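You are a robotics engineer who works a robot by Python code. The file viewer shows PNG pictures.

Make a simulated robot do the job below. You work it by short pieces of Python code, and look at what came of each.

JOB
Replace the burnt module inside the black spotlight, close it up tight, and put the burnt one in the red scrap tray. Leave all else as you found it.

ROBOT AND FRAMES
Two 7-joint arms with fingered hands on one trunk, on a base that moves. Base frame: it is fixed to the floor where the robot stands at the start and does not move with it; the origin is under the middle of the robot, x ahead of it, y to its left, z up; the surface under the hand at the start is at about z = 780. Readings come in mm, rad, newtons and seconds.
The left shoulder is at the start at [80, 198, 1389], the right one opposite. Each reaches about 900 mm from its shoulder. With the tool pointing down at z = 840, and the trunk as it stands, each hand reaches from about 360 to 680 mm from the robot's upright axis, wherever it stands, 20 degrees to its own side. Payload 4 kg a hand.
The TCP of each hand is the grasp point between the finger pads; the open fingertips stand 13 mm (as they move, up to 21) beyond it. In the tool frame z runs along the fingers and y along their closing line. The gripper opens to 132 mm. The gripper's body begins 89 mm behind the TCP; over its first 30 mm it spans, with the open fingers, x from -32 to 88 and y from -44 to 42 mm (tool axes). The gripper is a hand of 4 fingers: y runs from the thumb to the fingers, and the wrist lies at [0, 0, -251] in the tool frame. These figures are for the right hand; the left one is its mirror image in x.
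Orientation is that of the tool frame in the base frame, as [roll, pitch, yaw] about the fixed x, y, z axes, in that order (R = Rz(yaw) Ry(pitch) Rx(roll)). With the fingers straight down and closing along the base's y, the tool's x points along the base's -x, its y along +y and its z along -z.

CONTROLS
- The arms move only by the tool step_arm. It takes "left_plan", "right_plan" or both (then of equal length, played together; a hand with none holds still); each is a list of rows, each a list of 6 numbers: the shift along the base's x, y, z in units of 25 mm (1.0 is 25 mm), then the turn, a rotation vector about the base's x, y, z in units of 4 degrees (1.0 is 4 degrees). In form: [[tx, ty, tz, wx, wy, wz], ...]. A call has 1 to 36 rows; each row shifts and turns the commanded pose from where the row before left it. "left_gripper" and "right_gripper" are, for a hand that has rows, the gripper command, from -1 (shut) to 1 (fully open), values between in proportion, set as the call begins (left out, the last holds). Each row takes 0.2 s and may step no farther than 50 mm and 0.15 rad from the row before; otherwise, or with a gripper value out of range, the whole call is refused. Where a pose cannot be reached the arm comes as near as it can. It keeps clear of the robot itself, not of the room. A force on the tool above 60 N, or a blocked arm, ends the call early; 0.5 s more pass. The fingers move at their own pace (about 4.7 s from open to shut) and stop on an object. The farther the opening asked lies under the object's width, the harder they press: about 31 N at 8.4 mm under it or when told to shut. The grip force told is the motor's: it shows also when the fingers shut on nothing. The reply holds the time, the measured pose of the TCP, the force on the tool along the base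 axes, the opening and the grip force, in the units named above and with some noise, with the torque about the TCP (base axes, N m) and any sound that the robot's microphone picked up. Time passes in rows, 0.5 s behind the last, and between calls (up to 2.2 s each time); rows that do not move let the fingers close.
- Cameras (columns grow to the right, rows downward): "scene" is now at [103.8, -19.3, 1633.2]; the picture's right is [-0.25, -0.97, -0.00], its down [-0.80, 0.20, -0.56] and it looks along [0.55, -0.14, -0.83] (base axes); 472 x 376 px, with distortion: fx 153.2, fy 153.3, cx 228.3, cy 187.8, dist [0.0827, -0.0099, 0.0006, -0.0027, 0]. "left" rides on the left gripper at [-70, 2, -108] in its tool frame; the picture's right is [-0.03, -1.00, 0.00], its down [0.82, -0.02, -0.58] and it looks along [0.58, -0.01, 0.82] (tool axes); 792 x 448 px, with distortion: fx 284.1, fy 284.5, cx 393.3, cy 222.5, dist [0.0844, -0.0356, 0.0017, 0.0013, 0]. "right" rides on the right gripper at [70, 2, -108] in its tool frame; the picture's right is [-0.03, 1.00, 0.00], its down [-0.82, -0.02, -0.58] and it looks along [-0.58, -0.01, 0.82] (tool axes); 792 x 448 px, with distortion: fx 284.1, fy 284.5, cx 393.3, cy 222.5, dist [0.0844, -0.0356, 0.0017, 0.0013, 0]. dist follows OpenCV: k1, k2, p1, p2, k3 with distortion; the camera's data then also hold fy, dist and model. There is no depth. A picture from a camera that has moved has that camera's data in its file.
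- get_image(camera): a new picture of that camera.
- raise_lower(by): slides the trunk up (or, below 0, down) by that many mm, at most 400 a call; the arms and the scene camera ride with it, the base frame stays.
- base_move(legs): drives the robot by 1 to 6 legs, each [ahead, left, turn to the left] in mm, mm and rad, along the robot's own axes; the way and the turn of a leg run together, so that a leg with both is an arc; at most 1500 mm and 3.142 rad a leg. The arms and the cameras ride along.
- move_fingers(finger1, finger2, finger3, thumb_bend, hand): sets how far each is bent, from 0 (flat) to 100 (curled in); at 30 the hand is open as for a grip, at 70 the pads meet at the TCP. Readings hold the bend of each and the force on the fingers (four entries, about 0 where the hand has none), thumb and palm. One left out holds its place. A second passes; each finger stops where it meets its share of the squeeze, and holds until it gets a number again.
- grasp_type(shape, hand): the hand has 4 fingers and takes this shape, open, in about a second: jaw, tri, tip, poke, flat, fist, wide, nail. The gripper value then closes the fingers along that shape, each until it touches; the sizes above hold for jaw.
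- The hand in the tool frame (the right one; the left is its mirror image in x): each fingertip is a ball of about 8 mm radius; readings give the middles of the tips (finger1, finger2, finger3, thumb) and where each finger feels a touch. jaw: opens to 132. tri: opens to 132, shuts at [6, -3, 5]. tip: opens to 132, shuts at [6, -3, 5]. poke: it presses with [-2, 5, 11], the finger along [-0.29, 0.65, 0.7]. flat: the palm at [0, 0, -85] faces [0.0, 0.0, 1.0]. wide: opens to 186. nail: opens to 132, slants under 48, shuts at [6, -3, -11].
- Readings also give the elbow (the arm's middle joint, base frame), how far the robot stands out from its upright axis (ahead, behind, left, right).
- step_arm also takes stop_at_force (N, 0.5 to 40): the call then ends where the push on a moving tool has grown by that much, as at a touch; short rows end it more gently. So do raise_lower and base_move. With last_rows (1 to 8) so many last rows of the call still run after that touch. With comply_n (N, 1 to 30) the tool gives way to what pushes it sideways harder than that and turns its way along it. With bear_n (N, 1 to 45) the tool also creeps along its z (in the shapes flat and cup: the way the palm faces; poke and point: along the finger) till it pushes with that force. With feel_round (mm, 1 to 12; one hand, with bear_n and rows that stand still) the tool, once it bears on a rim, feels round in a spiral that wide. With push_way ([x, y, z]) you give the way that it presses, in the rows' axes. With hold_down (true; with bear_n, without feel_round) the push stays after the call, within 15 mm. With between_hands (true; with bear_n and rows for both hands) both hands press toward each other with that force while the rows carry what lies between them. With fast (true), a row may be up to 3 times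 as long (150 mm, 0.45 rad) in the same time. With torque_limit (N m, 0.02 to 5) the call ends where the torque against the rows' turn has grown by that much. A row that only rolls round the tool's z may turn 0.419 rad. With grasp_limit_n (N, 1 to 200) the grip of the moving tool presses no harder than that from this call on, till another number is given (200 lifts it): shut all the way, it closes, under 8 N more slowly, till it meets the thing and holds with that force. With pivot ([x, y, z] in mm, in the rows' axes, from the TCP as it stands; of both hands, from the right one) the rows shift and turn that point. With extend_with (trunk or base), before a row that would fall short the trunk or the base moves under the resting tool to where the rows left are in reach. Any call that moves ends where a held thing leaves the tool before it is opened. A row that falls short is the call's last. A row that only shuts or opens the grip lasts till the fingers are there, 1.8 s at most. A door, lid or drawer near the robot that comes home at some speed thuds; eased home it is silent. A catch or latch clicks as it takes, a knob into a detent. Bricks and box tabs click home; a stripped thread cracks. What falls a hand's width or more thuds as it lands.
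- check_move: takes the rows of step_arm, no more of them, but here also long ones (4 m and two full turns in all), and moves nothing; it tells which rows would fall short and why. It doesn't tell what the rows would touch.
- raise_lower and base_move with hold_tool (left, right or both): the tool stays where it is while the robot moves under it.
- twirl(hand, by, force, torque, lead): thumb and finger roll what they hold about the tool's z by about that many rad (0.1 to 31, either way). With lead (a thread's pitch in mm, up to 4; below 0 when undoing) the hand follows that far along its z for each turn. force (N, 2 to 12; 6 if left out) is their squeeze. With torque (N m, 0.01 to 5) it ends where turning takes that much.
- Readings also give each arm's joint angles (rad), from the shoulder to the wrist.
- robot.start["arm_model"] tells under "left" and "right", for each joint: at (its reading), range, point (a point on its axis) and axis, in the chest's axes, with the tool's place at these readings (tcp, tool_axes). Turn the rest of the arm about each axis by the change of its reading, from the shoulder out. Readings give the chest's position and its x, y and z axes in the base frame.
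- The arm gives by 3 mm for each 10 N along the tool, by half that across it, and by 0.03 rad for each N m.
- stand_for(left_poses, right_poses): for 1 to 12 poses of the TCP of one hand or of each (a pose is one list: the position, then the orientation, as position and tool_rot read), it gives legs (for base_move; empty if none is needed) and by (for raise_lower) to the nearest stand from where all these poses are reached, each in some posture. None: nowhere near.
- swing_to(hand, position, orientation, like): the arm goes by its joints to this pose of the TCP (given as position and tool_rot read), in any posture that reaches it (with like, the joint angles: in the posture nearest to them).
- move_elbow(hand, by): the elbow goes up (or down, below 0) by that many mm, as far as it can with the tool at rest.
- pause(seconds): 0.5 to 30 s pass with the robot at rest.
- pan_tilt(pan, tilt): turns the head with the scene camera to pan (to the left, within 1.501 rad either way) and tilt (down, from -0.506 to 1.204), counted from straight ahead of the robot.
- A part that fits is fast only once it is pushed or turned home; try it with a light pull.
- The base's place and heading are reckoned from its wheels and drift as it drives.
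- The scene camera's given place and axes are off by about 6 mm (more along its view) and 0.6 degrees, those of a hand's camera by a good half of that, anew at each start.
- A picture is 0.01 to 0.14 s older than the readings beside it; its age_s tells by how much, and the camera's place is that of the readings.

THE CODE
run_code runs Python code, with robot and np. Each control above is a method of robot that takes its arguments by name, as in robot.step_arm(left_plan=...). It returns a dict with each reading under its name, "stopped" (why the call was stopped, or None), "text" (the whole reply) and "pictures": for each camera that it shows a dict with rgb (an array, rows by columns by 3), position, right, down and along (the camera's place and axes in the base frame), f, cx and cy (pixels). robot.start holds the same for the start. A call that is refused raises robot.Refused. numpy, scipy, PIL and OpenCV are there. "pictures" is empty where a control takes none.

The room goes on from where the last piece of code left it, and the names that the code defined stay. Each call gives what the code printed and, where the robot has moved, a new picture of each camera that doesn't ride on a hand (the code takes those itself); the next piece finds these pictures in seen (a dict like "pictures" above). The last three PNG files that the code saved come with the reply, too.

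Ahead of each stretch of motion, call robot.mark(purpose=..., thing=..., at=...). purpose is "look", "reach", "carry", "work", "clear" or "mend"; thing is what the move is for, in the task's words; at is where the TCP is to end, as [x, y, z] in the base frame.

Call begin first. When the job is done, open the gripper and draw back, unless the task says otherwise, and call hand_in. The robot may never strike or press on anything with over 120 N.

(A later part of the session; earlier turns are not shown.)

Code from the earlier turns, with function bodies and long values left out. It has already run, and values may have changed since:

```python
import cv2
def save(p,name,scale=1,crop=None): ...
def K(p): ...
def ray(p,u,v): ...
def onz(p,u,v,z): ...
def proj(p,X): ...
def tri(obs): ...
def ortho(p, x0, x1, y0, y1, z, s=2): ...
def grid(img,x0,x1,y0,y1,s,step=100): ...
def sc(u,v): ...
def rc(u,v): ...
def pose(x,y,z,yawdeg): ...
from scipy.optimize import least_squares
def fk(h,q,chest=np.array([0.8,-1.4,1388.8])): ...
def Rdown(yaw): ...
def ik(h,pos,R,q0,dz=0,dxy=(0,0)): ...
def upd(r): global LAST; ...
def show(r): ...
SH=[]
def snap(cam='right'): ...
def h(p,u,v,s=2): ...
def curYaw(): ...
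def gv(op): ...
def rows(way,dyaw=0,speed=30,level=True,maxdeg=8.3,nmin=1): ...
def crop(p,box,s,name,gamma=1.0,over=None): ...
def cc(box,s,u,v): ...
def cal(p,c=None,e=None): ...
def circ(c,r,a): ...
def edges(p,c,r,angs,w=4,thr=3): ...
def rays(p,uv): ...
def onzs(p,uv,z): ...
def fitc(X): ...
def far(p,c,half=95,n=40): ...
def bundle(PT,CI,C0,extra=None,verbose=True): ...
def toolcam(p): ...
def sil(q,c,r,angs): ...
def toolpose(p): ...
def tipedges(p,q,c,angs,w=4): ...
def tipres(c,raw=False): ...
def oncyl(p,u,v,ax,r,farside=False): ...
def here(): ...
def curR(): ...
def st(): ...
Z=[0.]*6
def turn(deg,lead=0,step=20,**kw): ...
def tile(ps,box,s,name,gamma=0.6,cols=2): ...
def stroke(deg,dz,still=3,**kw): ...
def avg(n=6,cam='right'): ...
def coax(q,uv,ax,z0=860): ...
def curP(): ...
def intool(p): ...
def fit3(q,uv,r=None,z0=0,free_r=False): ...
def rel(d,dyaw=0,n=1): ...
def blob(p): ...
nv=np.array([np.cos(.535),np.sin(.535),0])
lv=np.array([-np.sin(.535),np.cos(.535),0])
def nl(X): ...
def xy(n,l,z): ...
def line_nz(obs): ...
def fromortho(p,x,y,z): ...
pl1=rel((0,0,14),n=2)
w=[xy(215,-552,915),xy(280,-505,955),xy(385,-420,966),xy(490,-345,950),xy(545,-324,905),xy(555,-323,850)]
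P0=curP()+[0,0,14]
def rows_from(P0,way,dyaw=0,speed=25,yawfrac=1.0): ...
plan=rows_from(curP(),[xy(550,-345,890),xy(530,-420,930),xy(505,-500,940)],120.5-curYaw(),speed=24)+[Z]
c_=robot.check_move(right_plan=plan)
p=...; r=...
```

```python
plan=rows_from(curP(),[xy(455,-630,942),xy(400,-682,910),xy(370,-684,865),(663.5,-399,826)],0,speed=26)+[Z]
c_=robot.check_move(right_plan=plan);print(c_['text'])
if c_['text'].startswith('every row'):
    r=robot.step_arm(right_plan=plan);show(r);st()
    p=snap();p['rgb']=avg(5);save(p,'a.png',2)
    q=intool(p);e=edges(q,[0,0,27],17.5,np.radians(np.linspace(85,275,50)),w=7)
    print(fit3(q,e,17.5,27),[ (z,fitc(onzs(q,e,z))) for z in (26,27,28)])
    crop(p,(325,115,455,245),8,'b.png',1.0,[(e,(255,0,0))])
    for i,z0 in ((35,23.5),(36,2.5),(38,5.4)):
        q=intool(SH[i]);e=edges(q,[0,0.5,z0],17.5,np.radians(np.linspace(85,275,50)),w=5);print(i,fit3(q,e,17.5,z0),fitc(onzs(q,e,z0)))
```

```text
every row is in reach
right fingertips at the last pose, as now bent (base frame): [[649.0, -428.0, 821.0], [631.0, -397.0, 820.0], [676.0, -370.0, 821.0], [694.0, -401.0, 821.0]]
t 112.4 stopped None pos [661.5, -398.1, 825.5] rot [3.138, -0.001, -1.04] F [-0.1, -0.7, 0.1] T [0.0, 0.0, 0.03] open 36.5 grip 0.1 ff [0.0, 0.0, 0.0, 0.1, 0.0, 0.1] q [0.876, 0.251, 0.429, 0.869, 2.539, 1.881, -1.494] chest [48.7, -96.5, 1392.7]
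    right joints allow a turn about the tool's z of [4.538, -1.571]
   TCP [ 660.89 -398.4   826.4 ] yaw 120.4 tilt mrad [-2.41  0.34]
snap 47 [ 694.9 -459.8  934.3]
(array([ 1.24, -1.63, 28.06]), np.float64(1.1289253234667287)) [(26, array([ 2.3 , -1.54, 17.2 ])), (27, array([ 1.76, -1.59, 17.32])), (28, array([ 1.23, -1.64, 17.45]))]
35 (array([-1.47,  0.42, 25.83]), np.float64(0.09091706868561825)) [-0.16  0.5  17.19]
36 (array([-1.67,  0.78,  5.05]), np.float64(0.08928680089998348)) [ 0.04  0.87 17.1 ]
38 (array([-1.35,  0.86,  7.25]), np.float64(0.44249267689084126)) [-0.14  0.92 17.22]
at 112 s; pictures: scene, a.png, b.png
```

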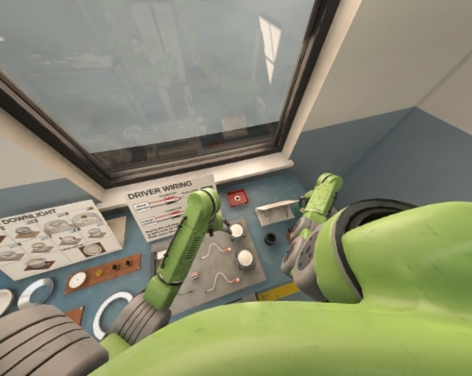

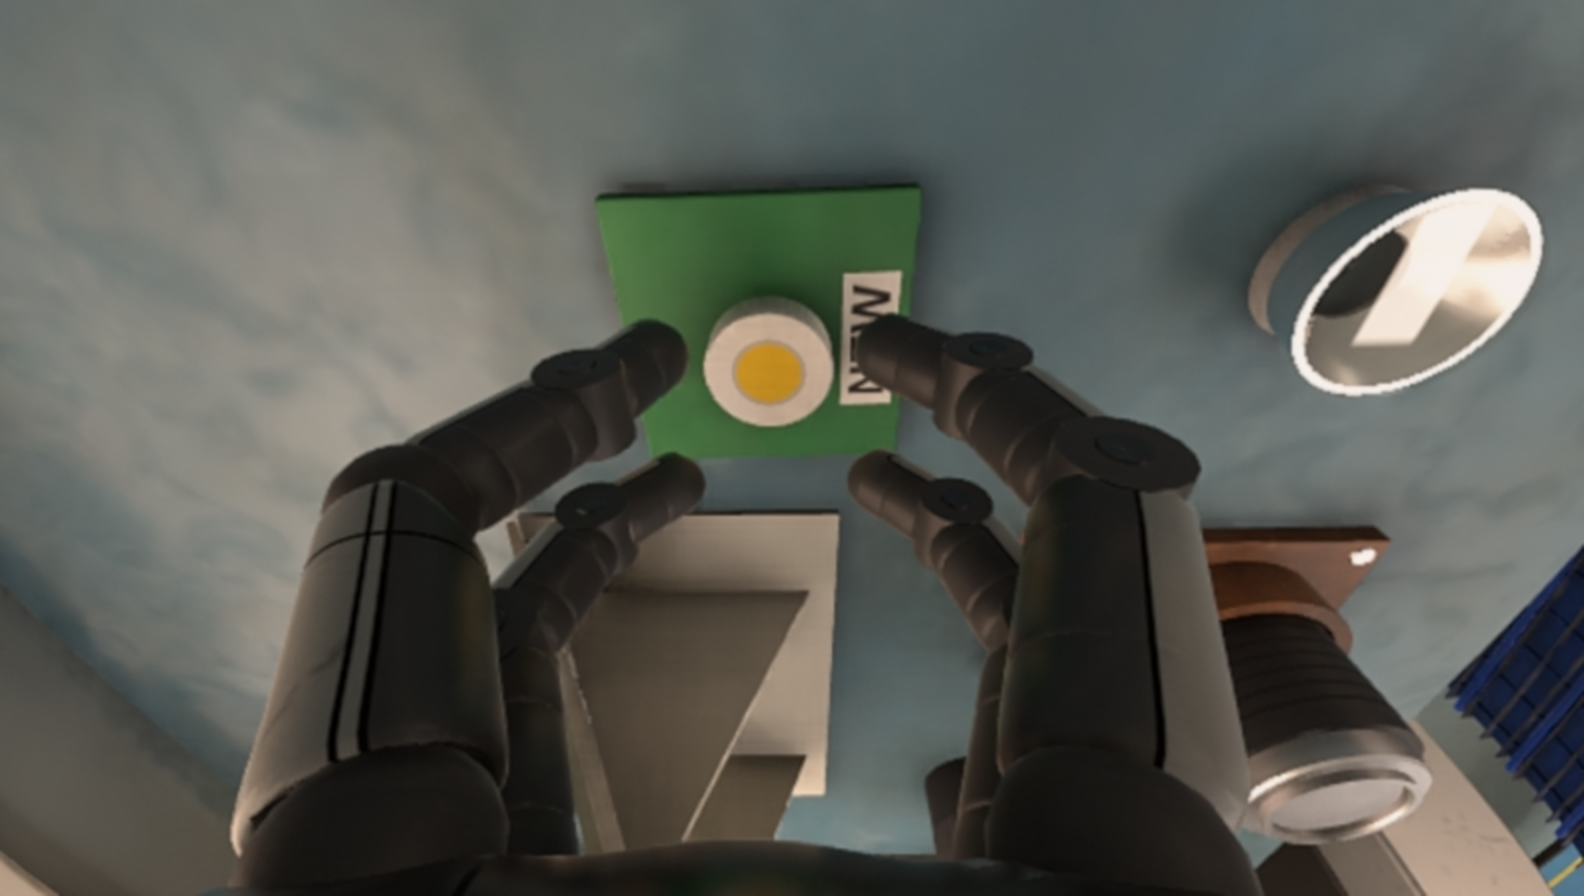

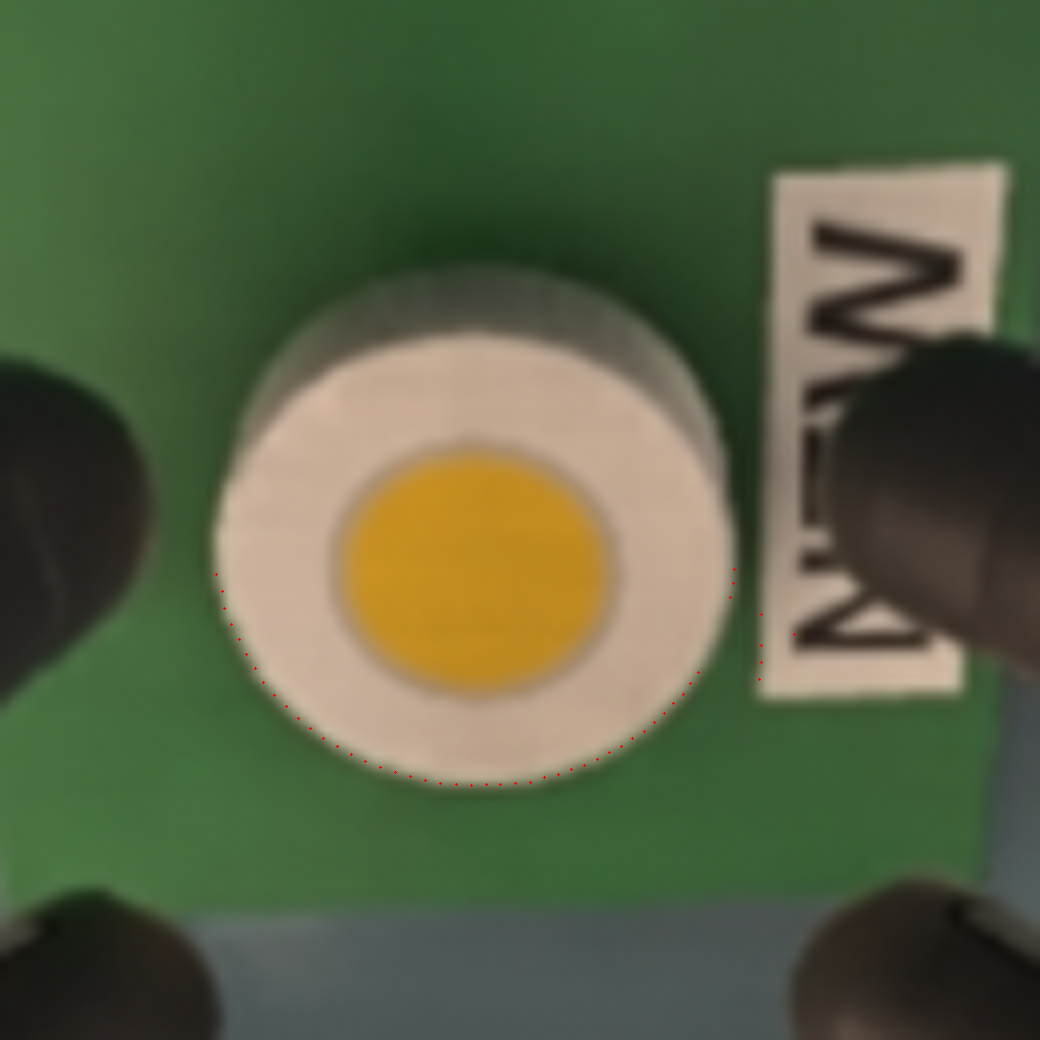

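```python
def tmove(dx,dy,dz):
    R=curR();d=R[:,0]*dx+R[:,1]*dy;return (d[0],d[1],dz)
crop(p,(590,340,730,440),8,'c.png',0.9)
print('height',oncyl(intool(p),*cc((325,115),8,480,262),np.array([1.76,-1.6]),17.35))
r=robot.step_arm(right_plan=rel(tmove(1.7,-1.9,-23.3),n=3)+[Z],right_gripper=gv(31));show(r);st()
p=snap();BX=(315,130,465,270)
q=intool(p);e=edges(q,[0,0,4],17.3,np.radians(np.linspace(85,275,50)),w=4)
print(fit3(q,e,17.3,4),[ (z,fitc(onzs(q,e,z))) for z in (3,4,5)])
crop(p,BX,6,'a.png',1.0,[(e,(255,0,0))])
```

```text
height [19.1  -0.95 36.78]
t 113.4 stopped None pos [663.4, -399.8, 801.8] rot [3.138, 0.001, -1.04] F [-0.2, 0.1, 0.3] T [0.02, 0.0, -0.03] open 29.8 grip 0.1 ff [0.0, 0.0, 0.0, 0.1, 0.0, 0.0] q [0.874, 0.307, 0.353, 0.812, 2.59, 1.775, -1.442] chest [48.9, -96.6, 1392.7]
    right joints allow a turn about the tool's z of [4.363, -1.571]
   TCP [ 663.49 -399.45  803.15] yaw 120.4 tilt mrad [-4.6  1.6]
snap 48 [ 697.7 -461.   910.9]
(array([0.08, 0.13, 4.42]), np.float64(0.08088759249516152)) [(3, array([ 1.01,  0.19, 17.08])), (4, array([ 0.35,  0.15, 17.23])), (5, array([-0.31,  0.11, 17.39]))]
at 113 s; pictures: scene, c.png, a.png
```

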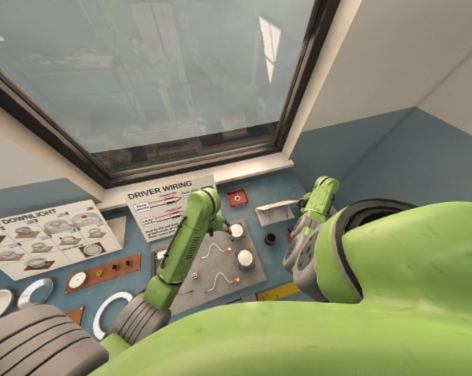

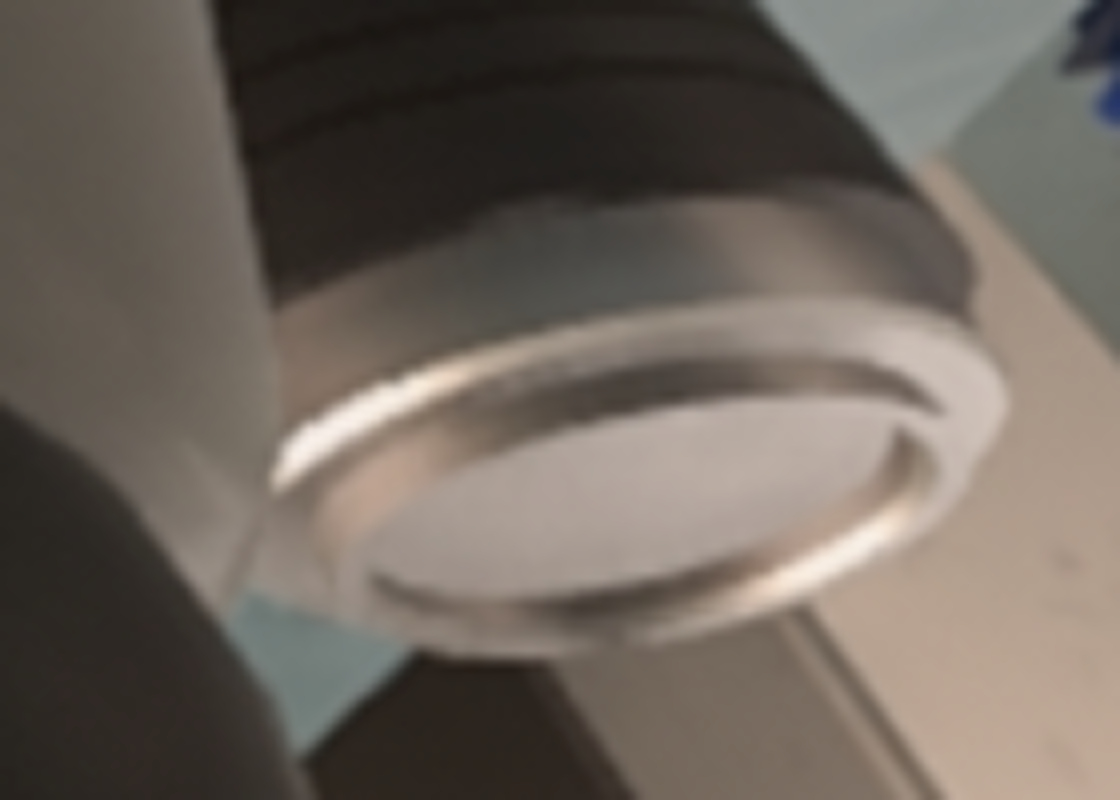

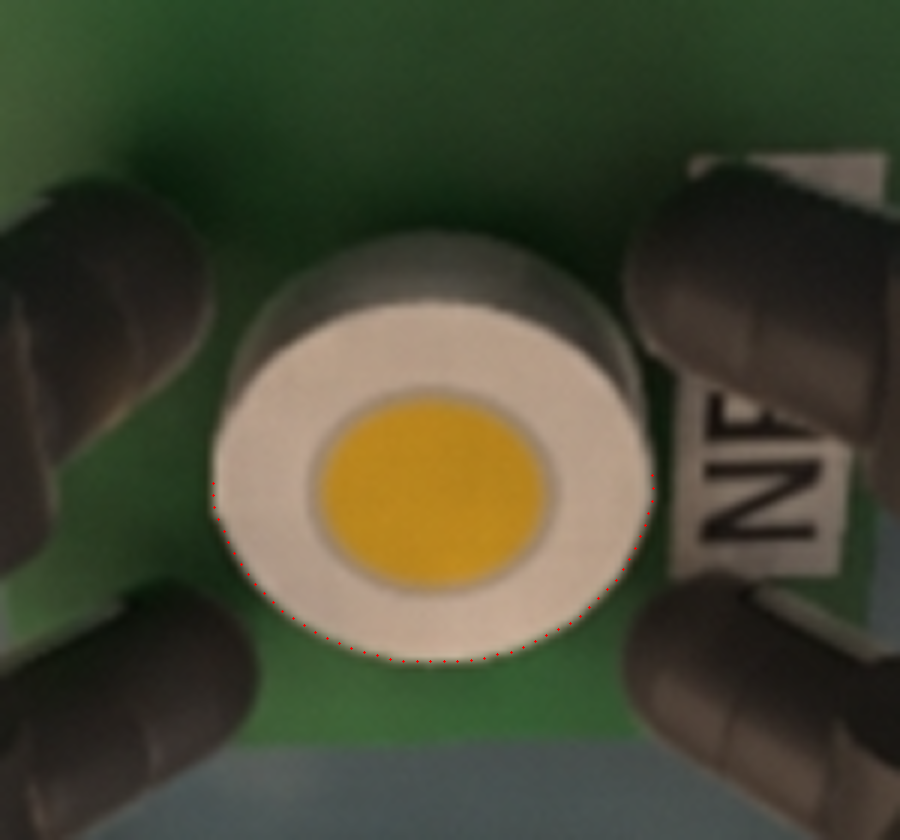

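```python
r=robot.step_arm(right_plan=rel((0,0,-0.8))+[Z]*5,right_gripper=-1,grasp_limit_n=10);show(r);st();print(r['right_fingertips'])
p0=snap()
robot.mark(purpose='carry',thing='new module, to its seat in the spotlight',at=[459.7,-380.6,869])
r=robot.step_arm(right_plan=[[0,0,d/25,0,0,0] for d in (2,4,6)]+[Z,Z]);show(r);st();print(r['right_fingertips'])
p=snap();tile([p0,p],(325,140,455,260),6,'a.png',0.8,2)
```

```text
t 115.8 stopped None pos [663.9, -399.2, 802.5] rot [3.138, -0.001, -1.04] F [1.1, 0.3, 0.4] T [0.0, -0.01, 0.01] open 11.7 grip 7.0 ff [8.7, 6.8, 7.4, 0.0, 5.5, 0.0] q [0.874, 0.311, 0.349, 0.808, 2.592, 1.77, -1.438] chest [48.9, -96.6, 1392.7]
    left_mean force [-0.04, 0.24, -0.06]
    right_mean force [0.15, -0.02, -0.07]
    right_touch [[14.2, 9.1, 3.9], [-13.9, 8.8, 4.2], [-13.4, -11.1, 3.4], [15.3, -8.2, 4.3]]
    right joints allow a turn about the tool's z of [4.363, -1.571]
   TCP [ 664.01 -398.48  803.11] yaw 120.4 tilt mrad [-2.59  0.31]
[[17.6, 12.4, 4.1], [-17.6, 12.1, 3.8], [-18.4, -13.2, 4.9], [19.7, -11.4, 3.6]]
snap 49 [ 698.  -459.9  911. ]
t 116.9 stopped None pos [663.8, -398.5, 814.6] rot [3.138, -0.001, -1.04] F [0.1, 0.0, -0.2] T [-0.03, -0.01, 0.0] open 11.8 grip 7.1 ff [8.5, 10.2, 7.7, 0.1, 9.1, 0.1] q [0.874, 0.286, 0.386, 0.834, 2.567, 1.822, -1.463] chest [48.8, -96.5, 1392.7]
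    left_mean force [0.16, 0.15, -0.32]
    right_mean force [-0.55, 0.12, -0.29]
    right_touch [[14.2, 10.0, 3.8], [-13.9, 10.2, 4.2], [-14.5, -11.4, 3.8], [14.9, -10.0, 4.7]]
    right joints allow a turn about the tool's z of [4.363, -1.571]
   TCP [ 663.7  -398.59  815.43] yaw 120.5 tilt mrad [-2.52 -0.96]
[[17.6, 12.4, 4.1], [-17.6, 12.1, 3.8], [-18.4, -13.2, 4.9], [20.2, -10.6, 5.7]]
snap 50 [ 697.8 -459.8  923.4]
at 117 s; pictures: scene, a.png
```

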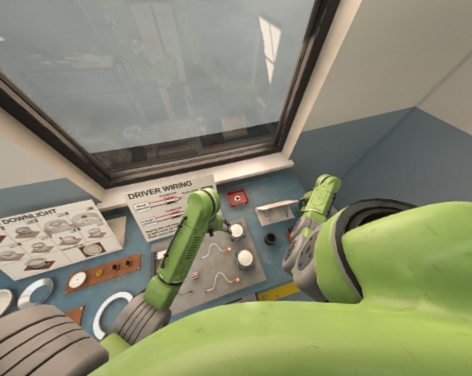

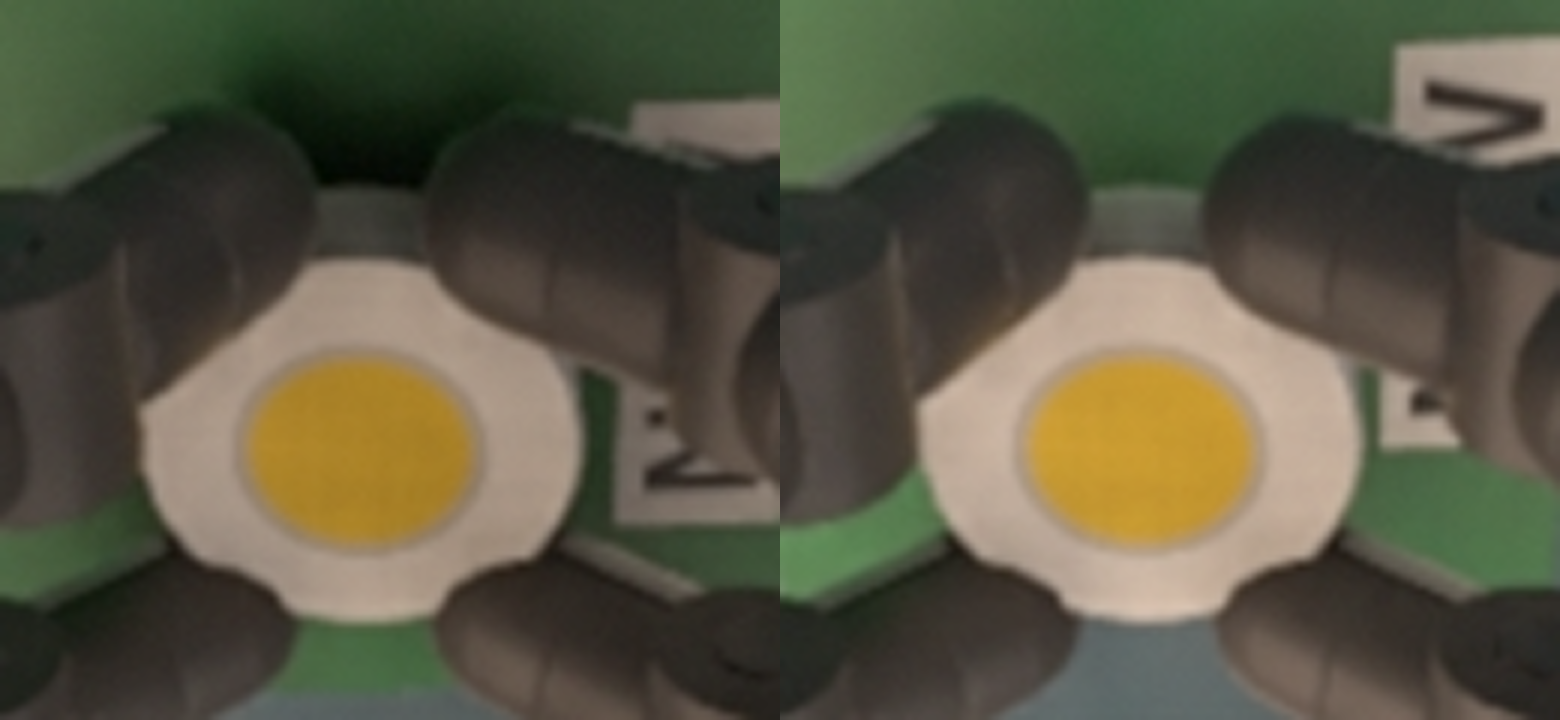

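```python
plan=rows_from(curP(),[xy(345,-682,860),xy(280,-645,893),(459.7,-380.4,886)],0,speed=22)+[Z]
c_=robot.check_move(right_plan=plan);print(c_['text'])
if c_['text'].startswith('every row'):
    r=robot.step_arm(right_plan=plan);show(r);st()
    p=snap();p['rgb']=avg(6);save(p,'a.png',2)
    BX=(325,115,455,255);crop(p,BX,8,'b.png',0.9)
```

```text
every row is in reach
right fingertips at the last pose, as now bent (base frame): [[459.0, -403.0, 882.0], [441.0, -372.0, 882.0], [464.0, -359.0, 882.0], [480.0, -393.0, 881.0]]
t 120.0 stopped None pos [459.5, -381.1, 885.8] rot [3.14, -0.001, -1.04] F [0.4, 0.9, -0.4] T [0.01, 0.01, 0.03] open 12.6 grip 6.9 ff [8.6, 9.3, 9.9, 0.0, 10.2, 0.0] q [1.065, -0.604, 0.881, 1.529, 2.318, 2.272, -1.902] chest [46.6, -95.6, 1392.0]
    right_touch [[14.0, 8.0, 5.0], [-14.1, 9.4, 5.8], [-14.0, -10.9, 4.7], [14.6, -8.9, 5.0]]
    right joints allow a turn about the tool's z of [5.061, -1.222]
   TCP [ 459.29 -380.49  887.28] yaw 120.4 tilt mrad [-4.65  0.31]
snap 51 [ 493.5 -441.9  995.1]
at 120 s; pictures: scene, a.png, b.png
```

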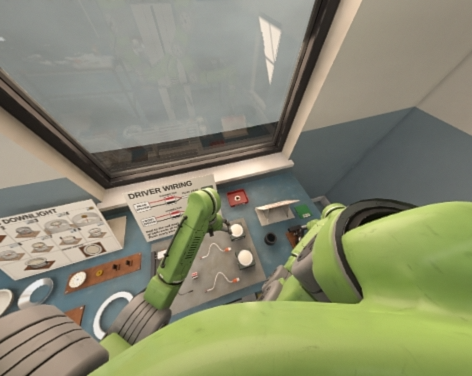

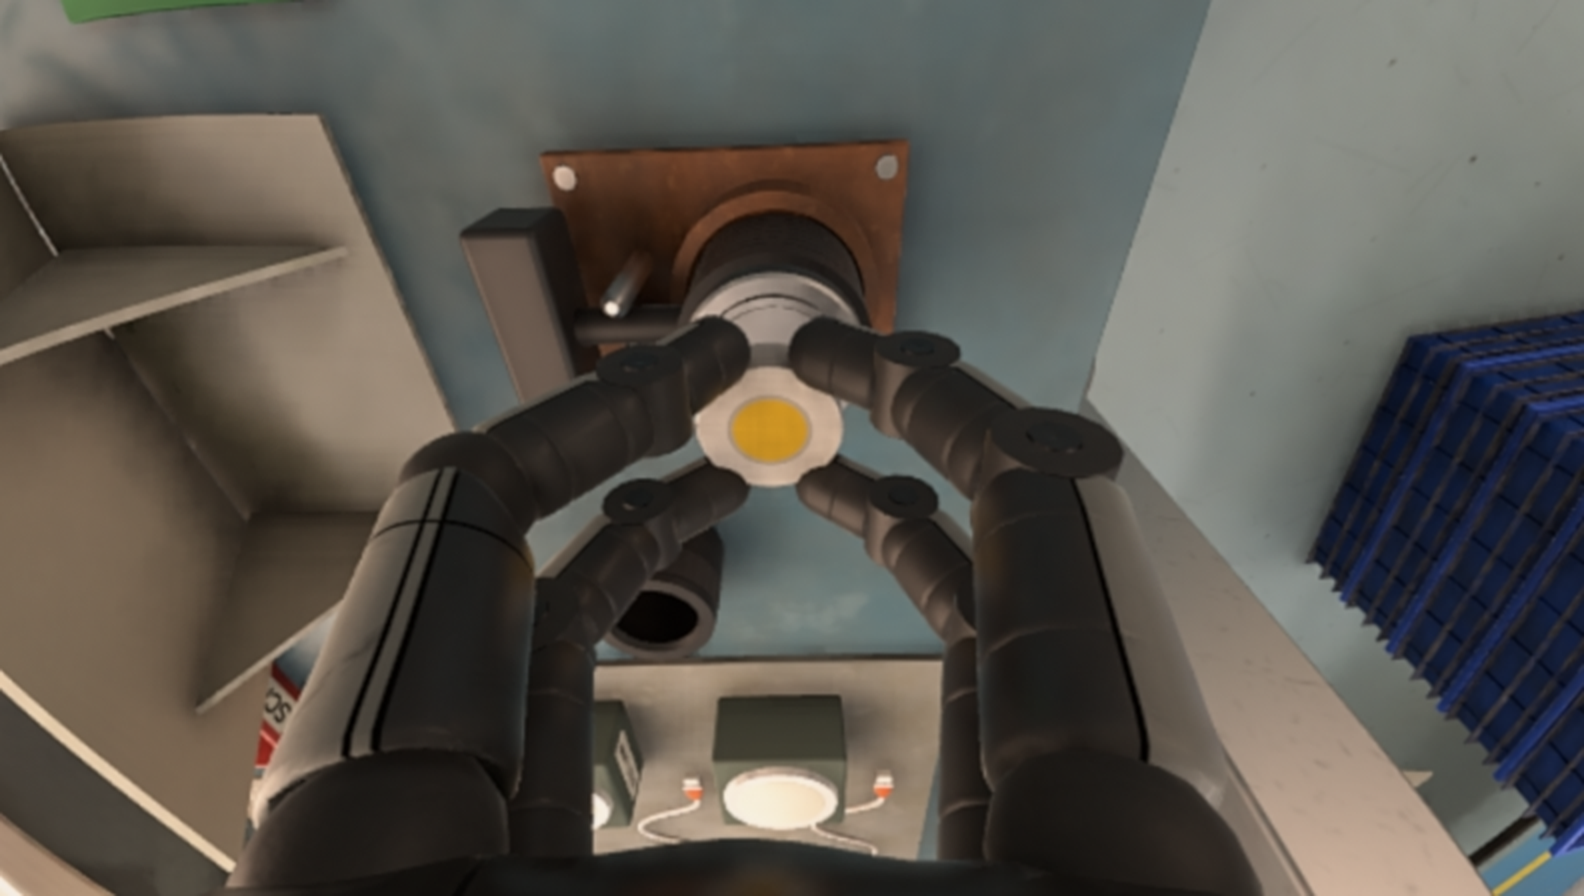

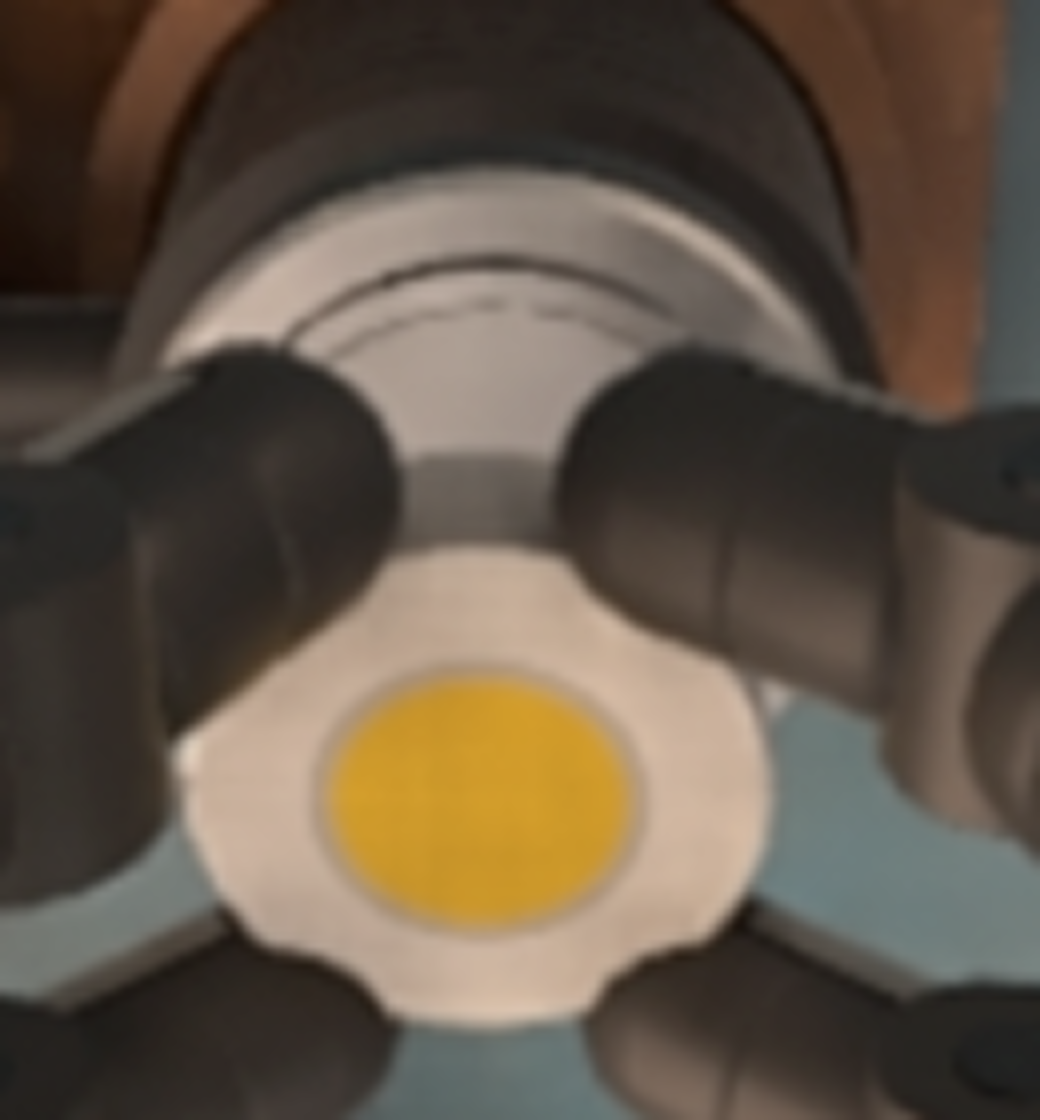

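```python
def tz(p): return (toolpose(p)[0][2]-0.9+p['last']['right_position'][2])/2
def thread(p,half=48,c0=(0,0),z=None):
    q=intool(p);z=tz(p)-851.4 if z is None else z
    e=edges(q,[c0[0],c0[1],z],26,np.radians(np.linspace(-half,half,40)),w=4)
    X=onzs(q,e,z);s=least_squares(lambda v:np.hypot(X[:,0]-v[0],X[:,1]-v[1])-26,[0,0],loss='soft_l1',f_scale=.15)
    return s.x,round(z,2),round(float(np.median(np.abs(s.fun))),2),len(e)
def led(p,z=3.4):
    q=intool(p);im=p['rgb'].astype(float);y=np.clip((im[...,0]-im[...,2])/(im[...,0]+1)-0.25,0,0.45);y[:170]=0;y[240:]=0;y[:,:355]=0;y[:,420:]=0
    from scipy.ndimage import label
    l,n=label(y>0.22);k=np.argmax(np.bincount(l.ravel())[1:])+1
    cn=cv2.findContours((l==k).astype(np.uint8),cv2.RETR_EXTERNAL,cv2.CHAIN_APPROX_NONE)[0][0][:,0]
    v=fitc(onzs(q,cn,z));e=edges(q,[v[0],v[1],z],v[2],np.radians(np.arange(0,360,6)),w=2);return fitc(onzs(q,e,z))
for i in (28,29,30,31,35,36,38,40,42,51):
    t=thread(SH[i],half=48 if i not in(40,42) else 38);tp,R=toolpose(SH[i]);pos=(tp+[.5,-.3,0]+np.array(SH[i]['last']['right_position']))/2
    print(i,t,'world',(pos+R@np.r_[t[0],t[1]])[:2])
for i,z in ((48,4.2),(49,3.4),(50,3.4),(51,3.4)): print(i,led(SH[i],z))
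```

```text
28 (array([-1.83,  1.11]), np.float64(51.0), 0.08, 27) world [ 460.53 -380.2 ]
29 (array([-0.37,  0.67]), np.float64(28.64), 0.04, 40) world [ 460.5  -380.51]
30 (array([0.02, 0.4 ]), np.float64(28.86), 0.03, 40) world [ 460.19 -380.34]
31 (array([-0.08,  0.27]), np.float64(52.81), 0.04, 40) world [ 461.04 -379.41]
35 (array([-0.43,  0.93]), np.float64(35.65), 0.04, 40) world [ 460.82 -380.49]
36 (array([-0.35,  1.17]), np.float64(15.2), 0.04, 40) world [ 460.71 -380.29]
38 (array([-0.48,  0.83]), np.float64(17.66), 0.05, 38) world [ 459.47 -379.56]
40 (array([0.3 , 0.27]), np.float64(23.73), 0.03, 40) world [ 460.25 -380.1 ]
42 (array([0.22, 0.27]), np.float64(23.67), 0.03, 40) world [ 460.2  -380.16]
51 (array([-0.15, -0.18]), np.float64(34.69), 0.07, 40) world [ 459.56 -380.71]
48 [-0.27  0.11  8.67]
49 [-1.47 -0.88  8.79]
50 [-1.39 -0.87  8.79]
51 [-1.43 -0.92  8.76]
at 120 s; pictures: none, as the robot has not moved
```

```python
r=robot.step_arm(right_plan=rel(tmove(0.85,0.7,-12.5),n=2)+[Z,Z]);show(r);st()
p=snap();p['rgb']=avg(6);print(thread(p,38),led(p));crop(p,BX,7,'b.png',0.9)
```

```text
t 121.3 stopped None pos [459.9, -381.3, 873.8] rot [3.138, -0.001, -1.04] F [-1.0, -0.3, -0.8] T [-0.01, -0.04, 0.02] open 12.1 grip 7.2 ff [8.7, 9.3, 9.6, 0.0, 10.0, 0.0] q [1.066, -0.585, 0.841, 1.518, 2.351, 2.22, -1.873] chest [46.3, -95.4, 1392.0]
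    left_mean force [-0.11, 0.36, 0.11]
    right_mean force [0.31, 0.37, -0.15]
    right_touch [[14.3, 8.2, 5.5], [-14.0, 9.8, 5.1], [-13.9, -11.6, 5.2], [14.9, -9.5, 3.8]]
    right joints allow a turn about the tool's z of [5.061, -1.222]
   TCP [ 459.3  -380.62  874.51] yaw 120.4 tilt mrad [-3.91 -2.04]
snap 52 [ 493.4 -441.8  982.5]
(array([-0.92, -0.73]), np.float64(22.3), 0.05, 38) [-1.47 -0.9   8.76]
at 121 s; pictures: scene, b.png
```

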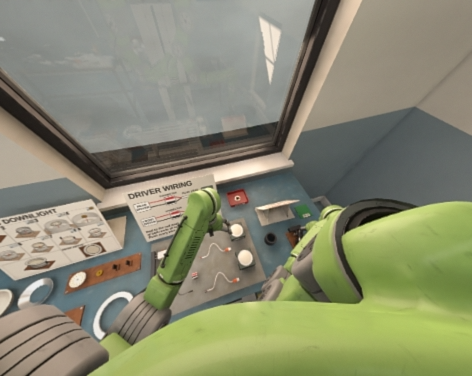

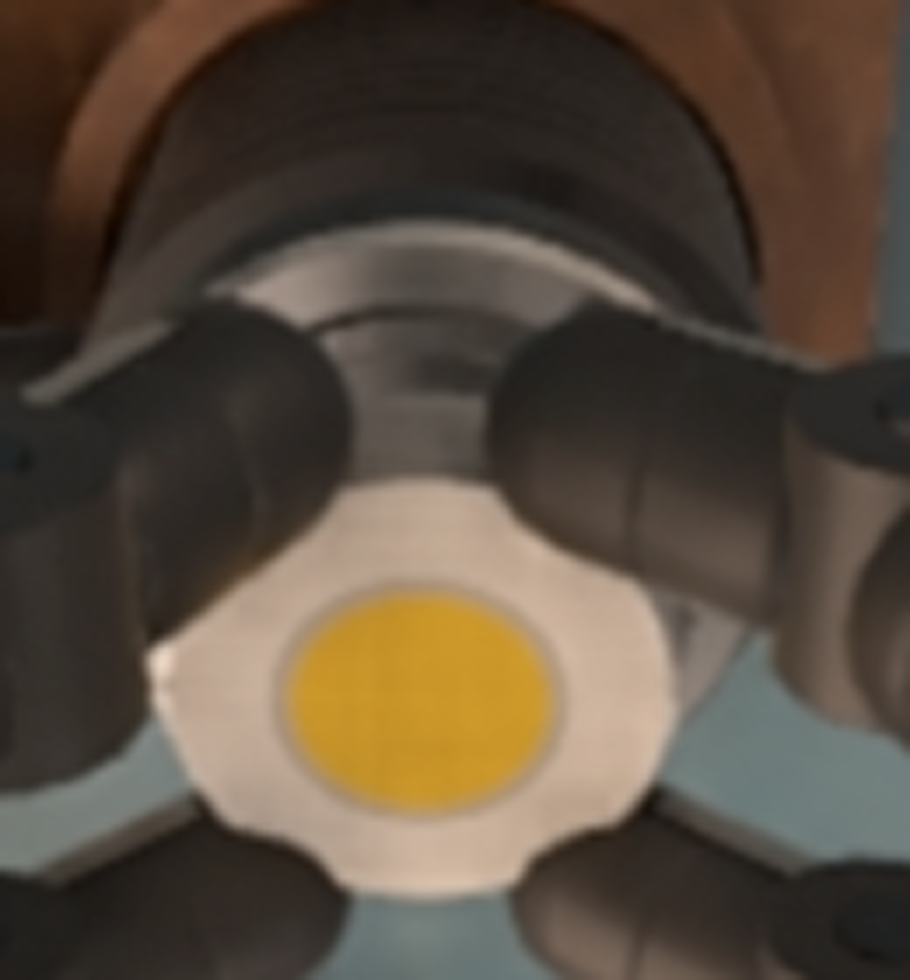

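```python
r=robot.step_arm(right_plan=[[0,0,-0.9/25,0,0,0]]*11,stop_at_force=2.5);show(r);st()
p=snap();p['rgb']=avg(6);print(thread(p,30),led(p),tz(p));crop(p,BX,7,'b.png',0.8)
```

```text
t 123.5 stopped stopped in row 9 (right hand): the force on the tool changed by as much as was asked; the commanded pose now lies on the row's line, as far along as the tool got pos [460.7, -381.9, 867.0] rot [3.138, -0.001, -1.04] F [0.9, -0.3, 0.6] T [0.03, -0.01, -0.02] open 12.2 grip 7.3 ff [8.7, 10.3, 10.0, 0.0, 10.3, 0.1] q [1.068, -0.576, 0.824, 1.513, 2.365, 2.197, -1.859] chest [46.2, -95.3, 1392.0]
    right_touch [[13.4, 8.0, 5.0], [-14.5, 10.4, 5.0], [-13.4, -11.2, 5.2], [15.1, -8.8, 4.0]]
    right joints allow a turn about the tool's z of [4.887, -1.222]
    stopped in row 9 (right hand) the force on the tool changed by as much as was asked; the commanded pose now lies on the row's line, as far along as the tool got
   TCP [ 459.17 -381.41  868.24] yaw 120.5 tilt mrad [-2.68  0.75]
snap 53 [ 493.3 -442.8  976.1]
(array([-1.43, -0.8 ]), np.float64(15.77), 0.04, 40) [-1.49 -0.95  8.75] 867.1684899575685
at 123 s; pictures: scene, b.png
```

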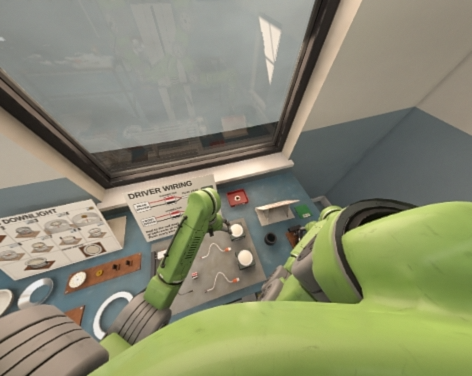

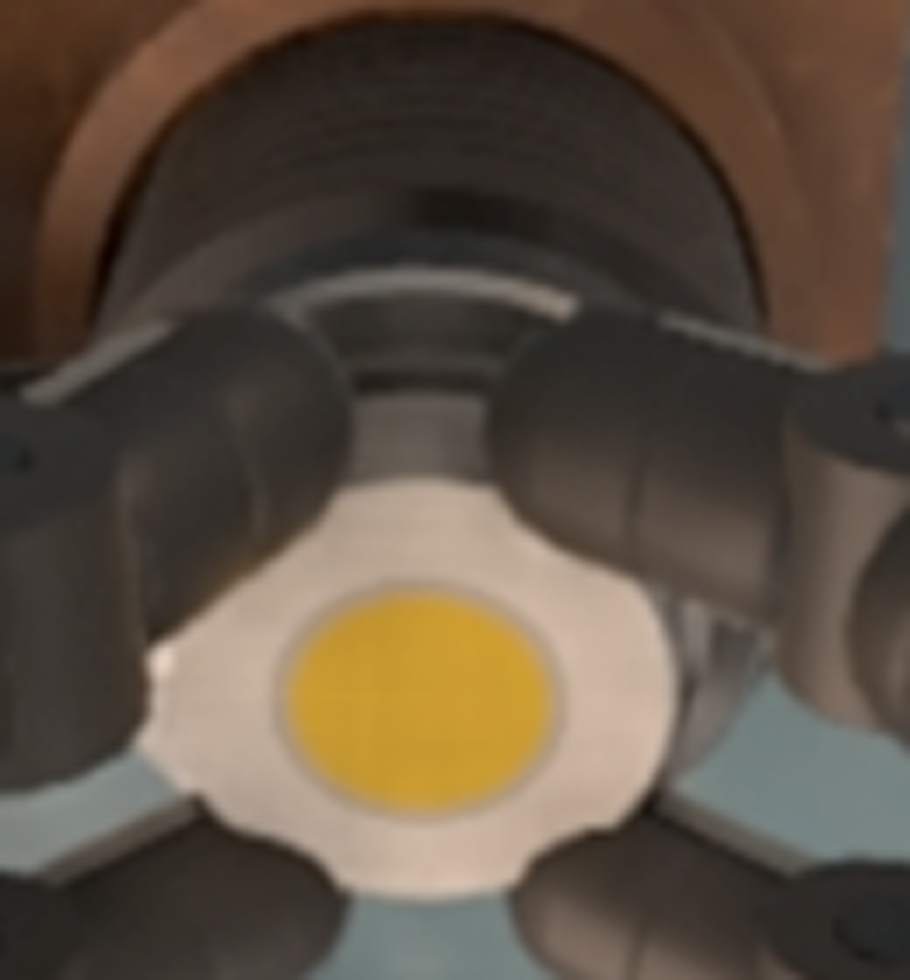

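```python
robot.mark(purpose='clear',thing='new module in its seat',at=[460,-381,888])
r=robot.step_arm(right_plan=[Z,Z,Z,[0,0,.12,0,0,0],[0,0,.3,0,0,0],[0,0,.4,0,0,0],Z],right_gripper=gv(46));show(r);st()
p=snap();p['rgb']=avg(6)
print(thread(p),led(p,tz(p)-864))
for s_ in (SH[35],p):
    q=intool(s_);z0=tz(s_)-864;e=edges(q,[-.5,0,z0],17.3,np.radians(np.linspace(100,260,50)),w=4);print(fit3(q,e,17.2,z0),z0,fitc(onzs(q,e,z0)))
tile([SH[35],p],(335,125,445,230),7,'a.png',0.9,2)
pl=snap('left');pl['rgb']=avg(4,'left');crop(pl,(730,165,792,255),10,'c.png',1.0)
```

```text
t 126.5 stopped None pos [459.6, -382.1, 889.0] rot [3.138, -0.001, -1.04] F [-0.3, -0.5, 0.1] T [0.01, 0.02, -0.03] open 48.3 grip 0.0 ff [0.1, 0.1, 0.0, 0.1, 0.0, 0.0] q [1.068, -0.606, 0.888, 1.529, 2.313, 2.279, -1.911] chest [46.3, -95.4, 1392.0]
    right joints allow a turn about the tool's z of [5.061, -1.222]
   TCP [ 459.66 -381.73  889.33] yaw 120.4 tilt mrad [-4.14 -0.22]
snap 54 [ 493.8 -443.1  997.2]
(array([-0.93, -0.46]), np.float64(37.31), 0.08, 40) [-1.36 -0.68  8.68]
(array([-0.29,  0.48, 23.69]), np.float64(0.08506889362428978)) 23.050095941462473 [ 0.07  0.5  17.11]
(array([ 0.37, -0.63, 22.7 ]), np.float64(0.6919992205369317)) 24.7133588972481 [-0.93 -0.71 17.32]
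snap 55 [ 387.9   86.2 1122.6]
at 126 s; pictures: scene, a.png, c.png
```

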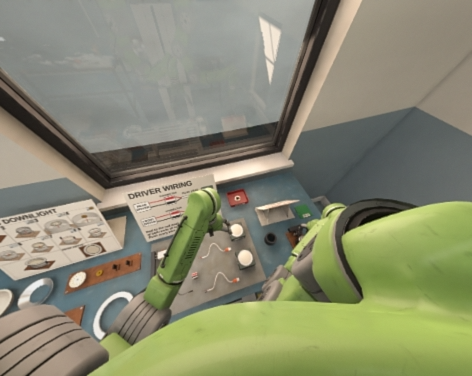

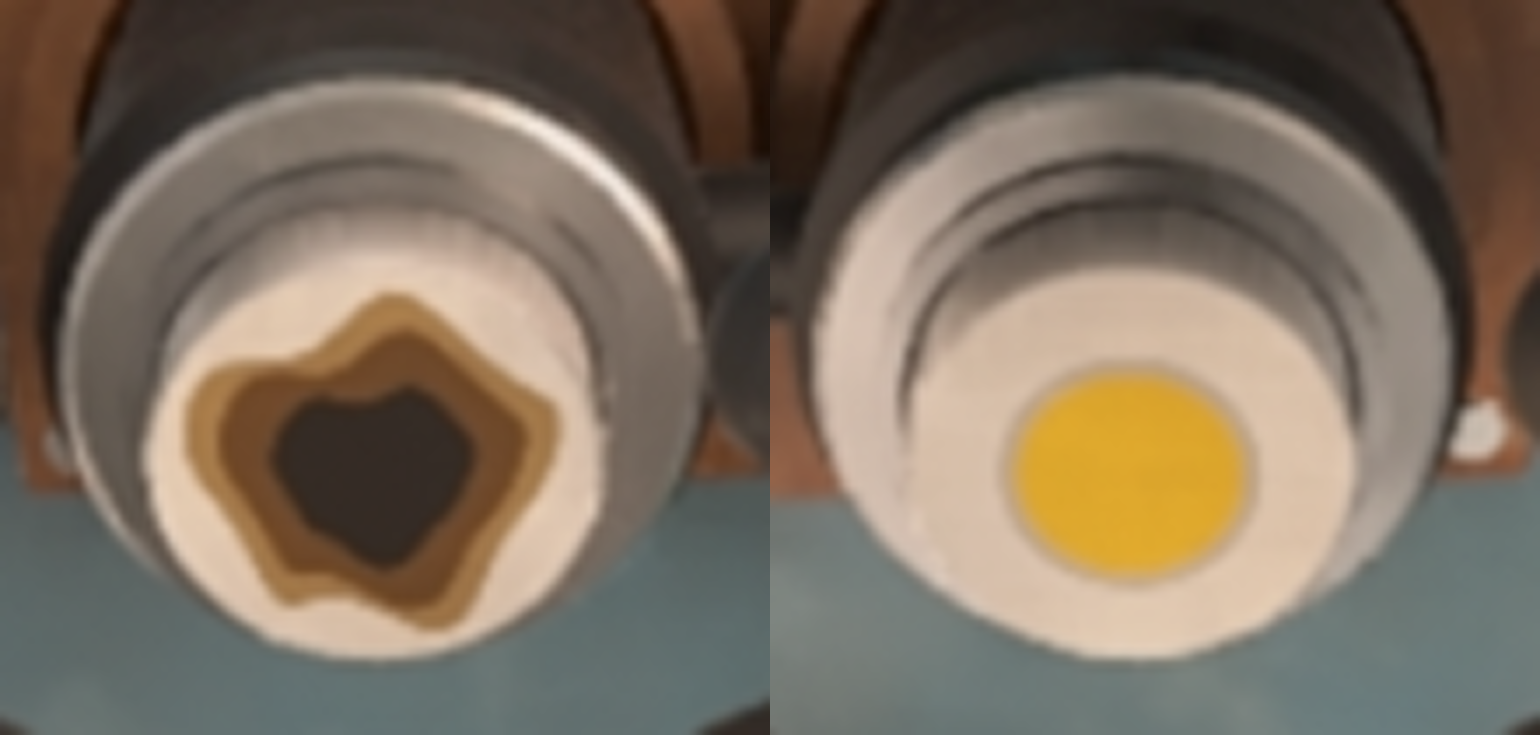

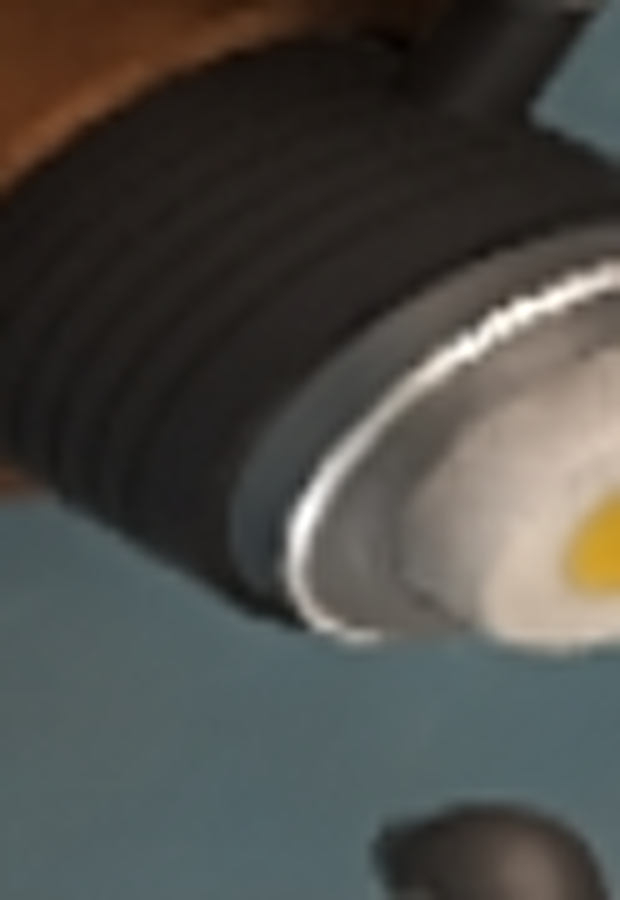

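```python
robot.mark(purpose='reach',thing='reflector on the bench',at=[544.5,-490.4,801.5])
plan=rows_from(curP(),[(505,-440,885),(538,-482,855),(544.7,-490.7,824)],0,speed=24)+[Z]
r=robot.step_arm(right_plan=plan,right_gripper=gv(56));show(r);st()
p=snap();p['rgb']=avg(5);BX=(320,125,460,260);crop(p,BX,8,'a.png',0.9)
```

```text
t 128.4 stopped None pos [545.7, -490.7, 822.1] rot [3.138, 0.001, -1.04] F [0.4, -0.1, -0.8] T [0.01, 0.02, 0.02] open 56.3 grip 0.0 ff [0.1, 0.0, 0.0, 0.0, 0.0, 0.0] q [1.18, -0.021, 0.588, 1.035, 2.499, 1.958, -1.836] chest [46.8, -95.9, 1392.0]
    right joints allow a turn about the tool's z of [4.887, -1.222]
   TCP [ 545.53 -488.96  824.29] yaw 120.4 tilt mrad [-3.35 -0.35]
snap 56 [ 579.6 -550.3  932.2]
at 129 s; pictures: scene, a.png
```

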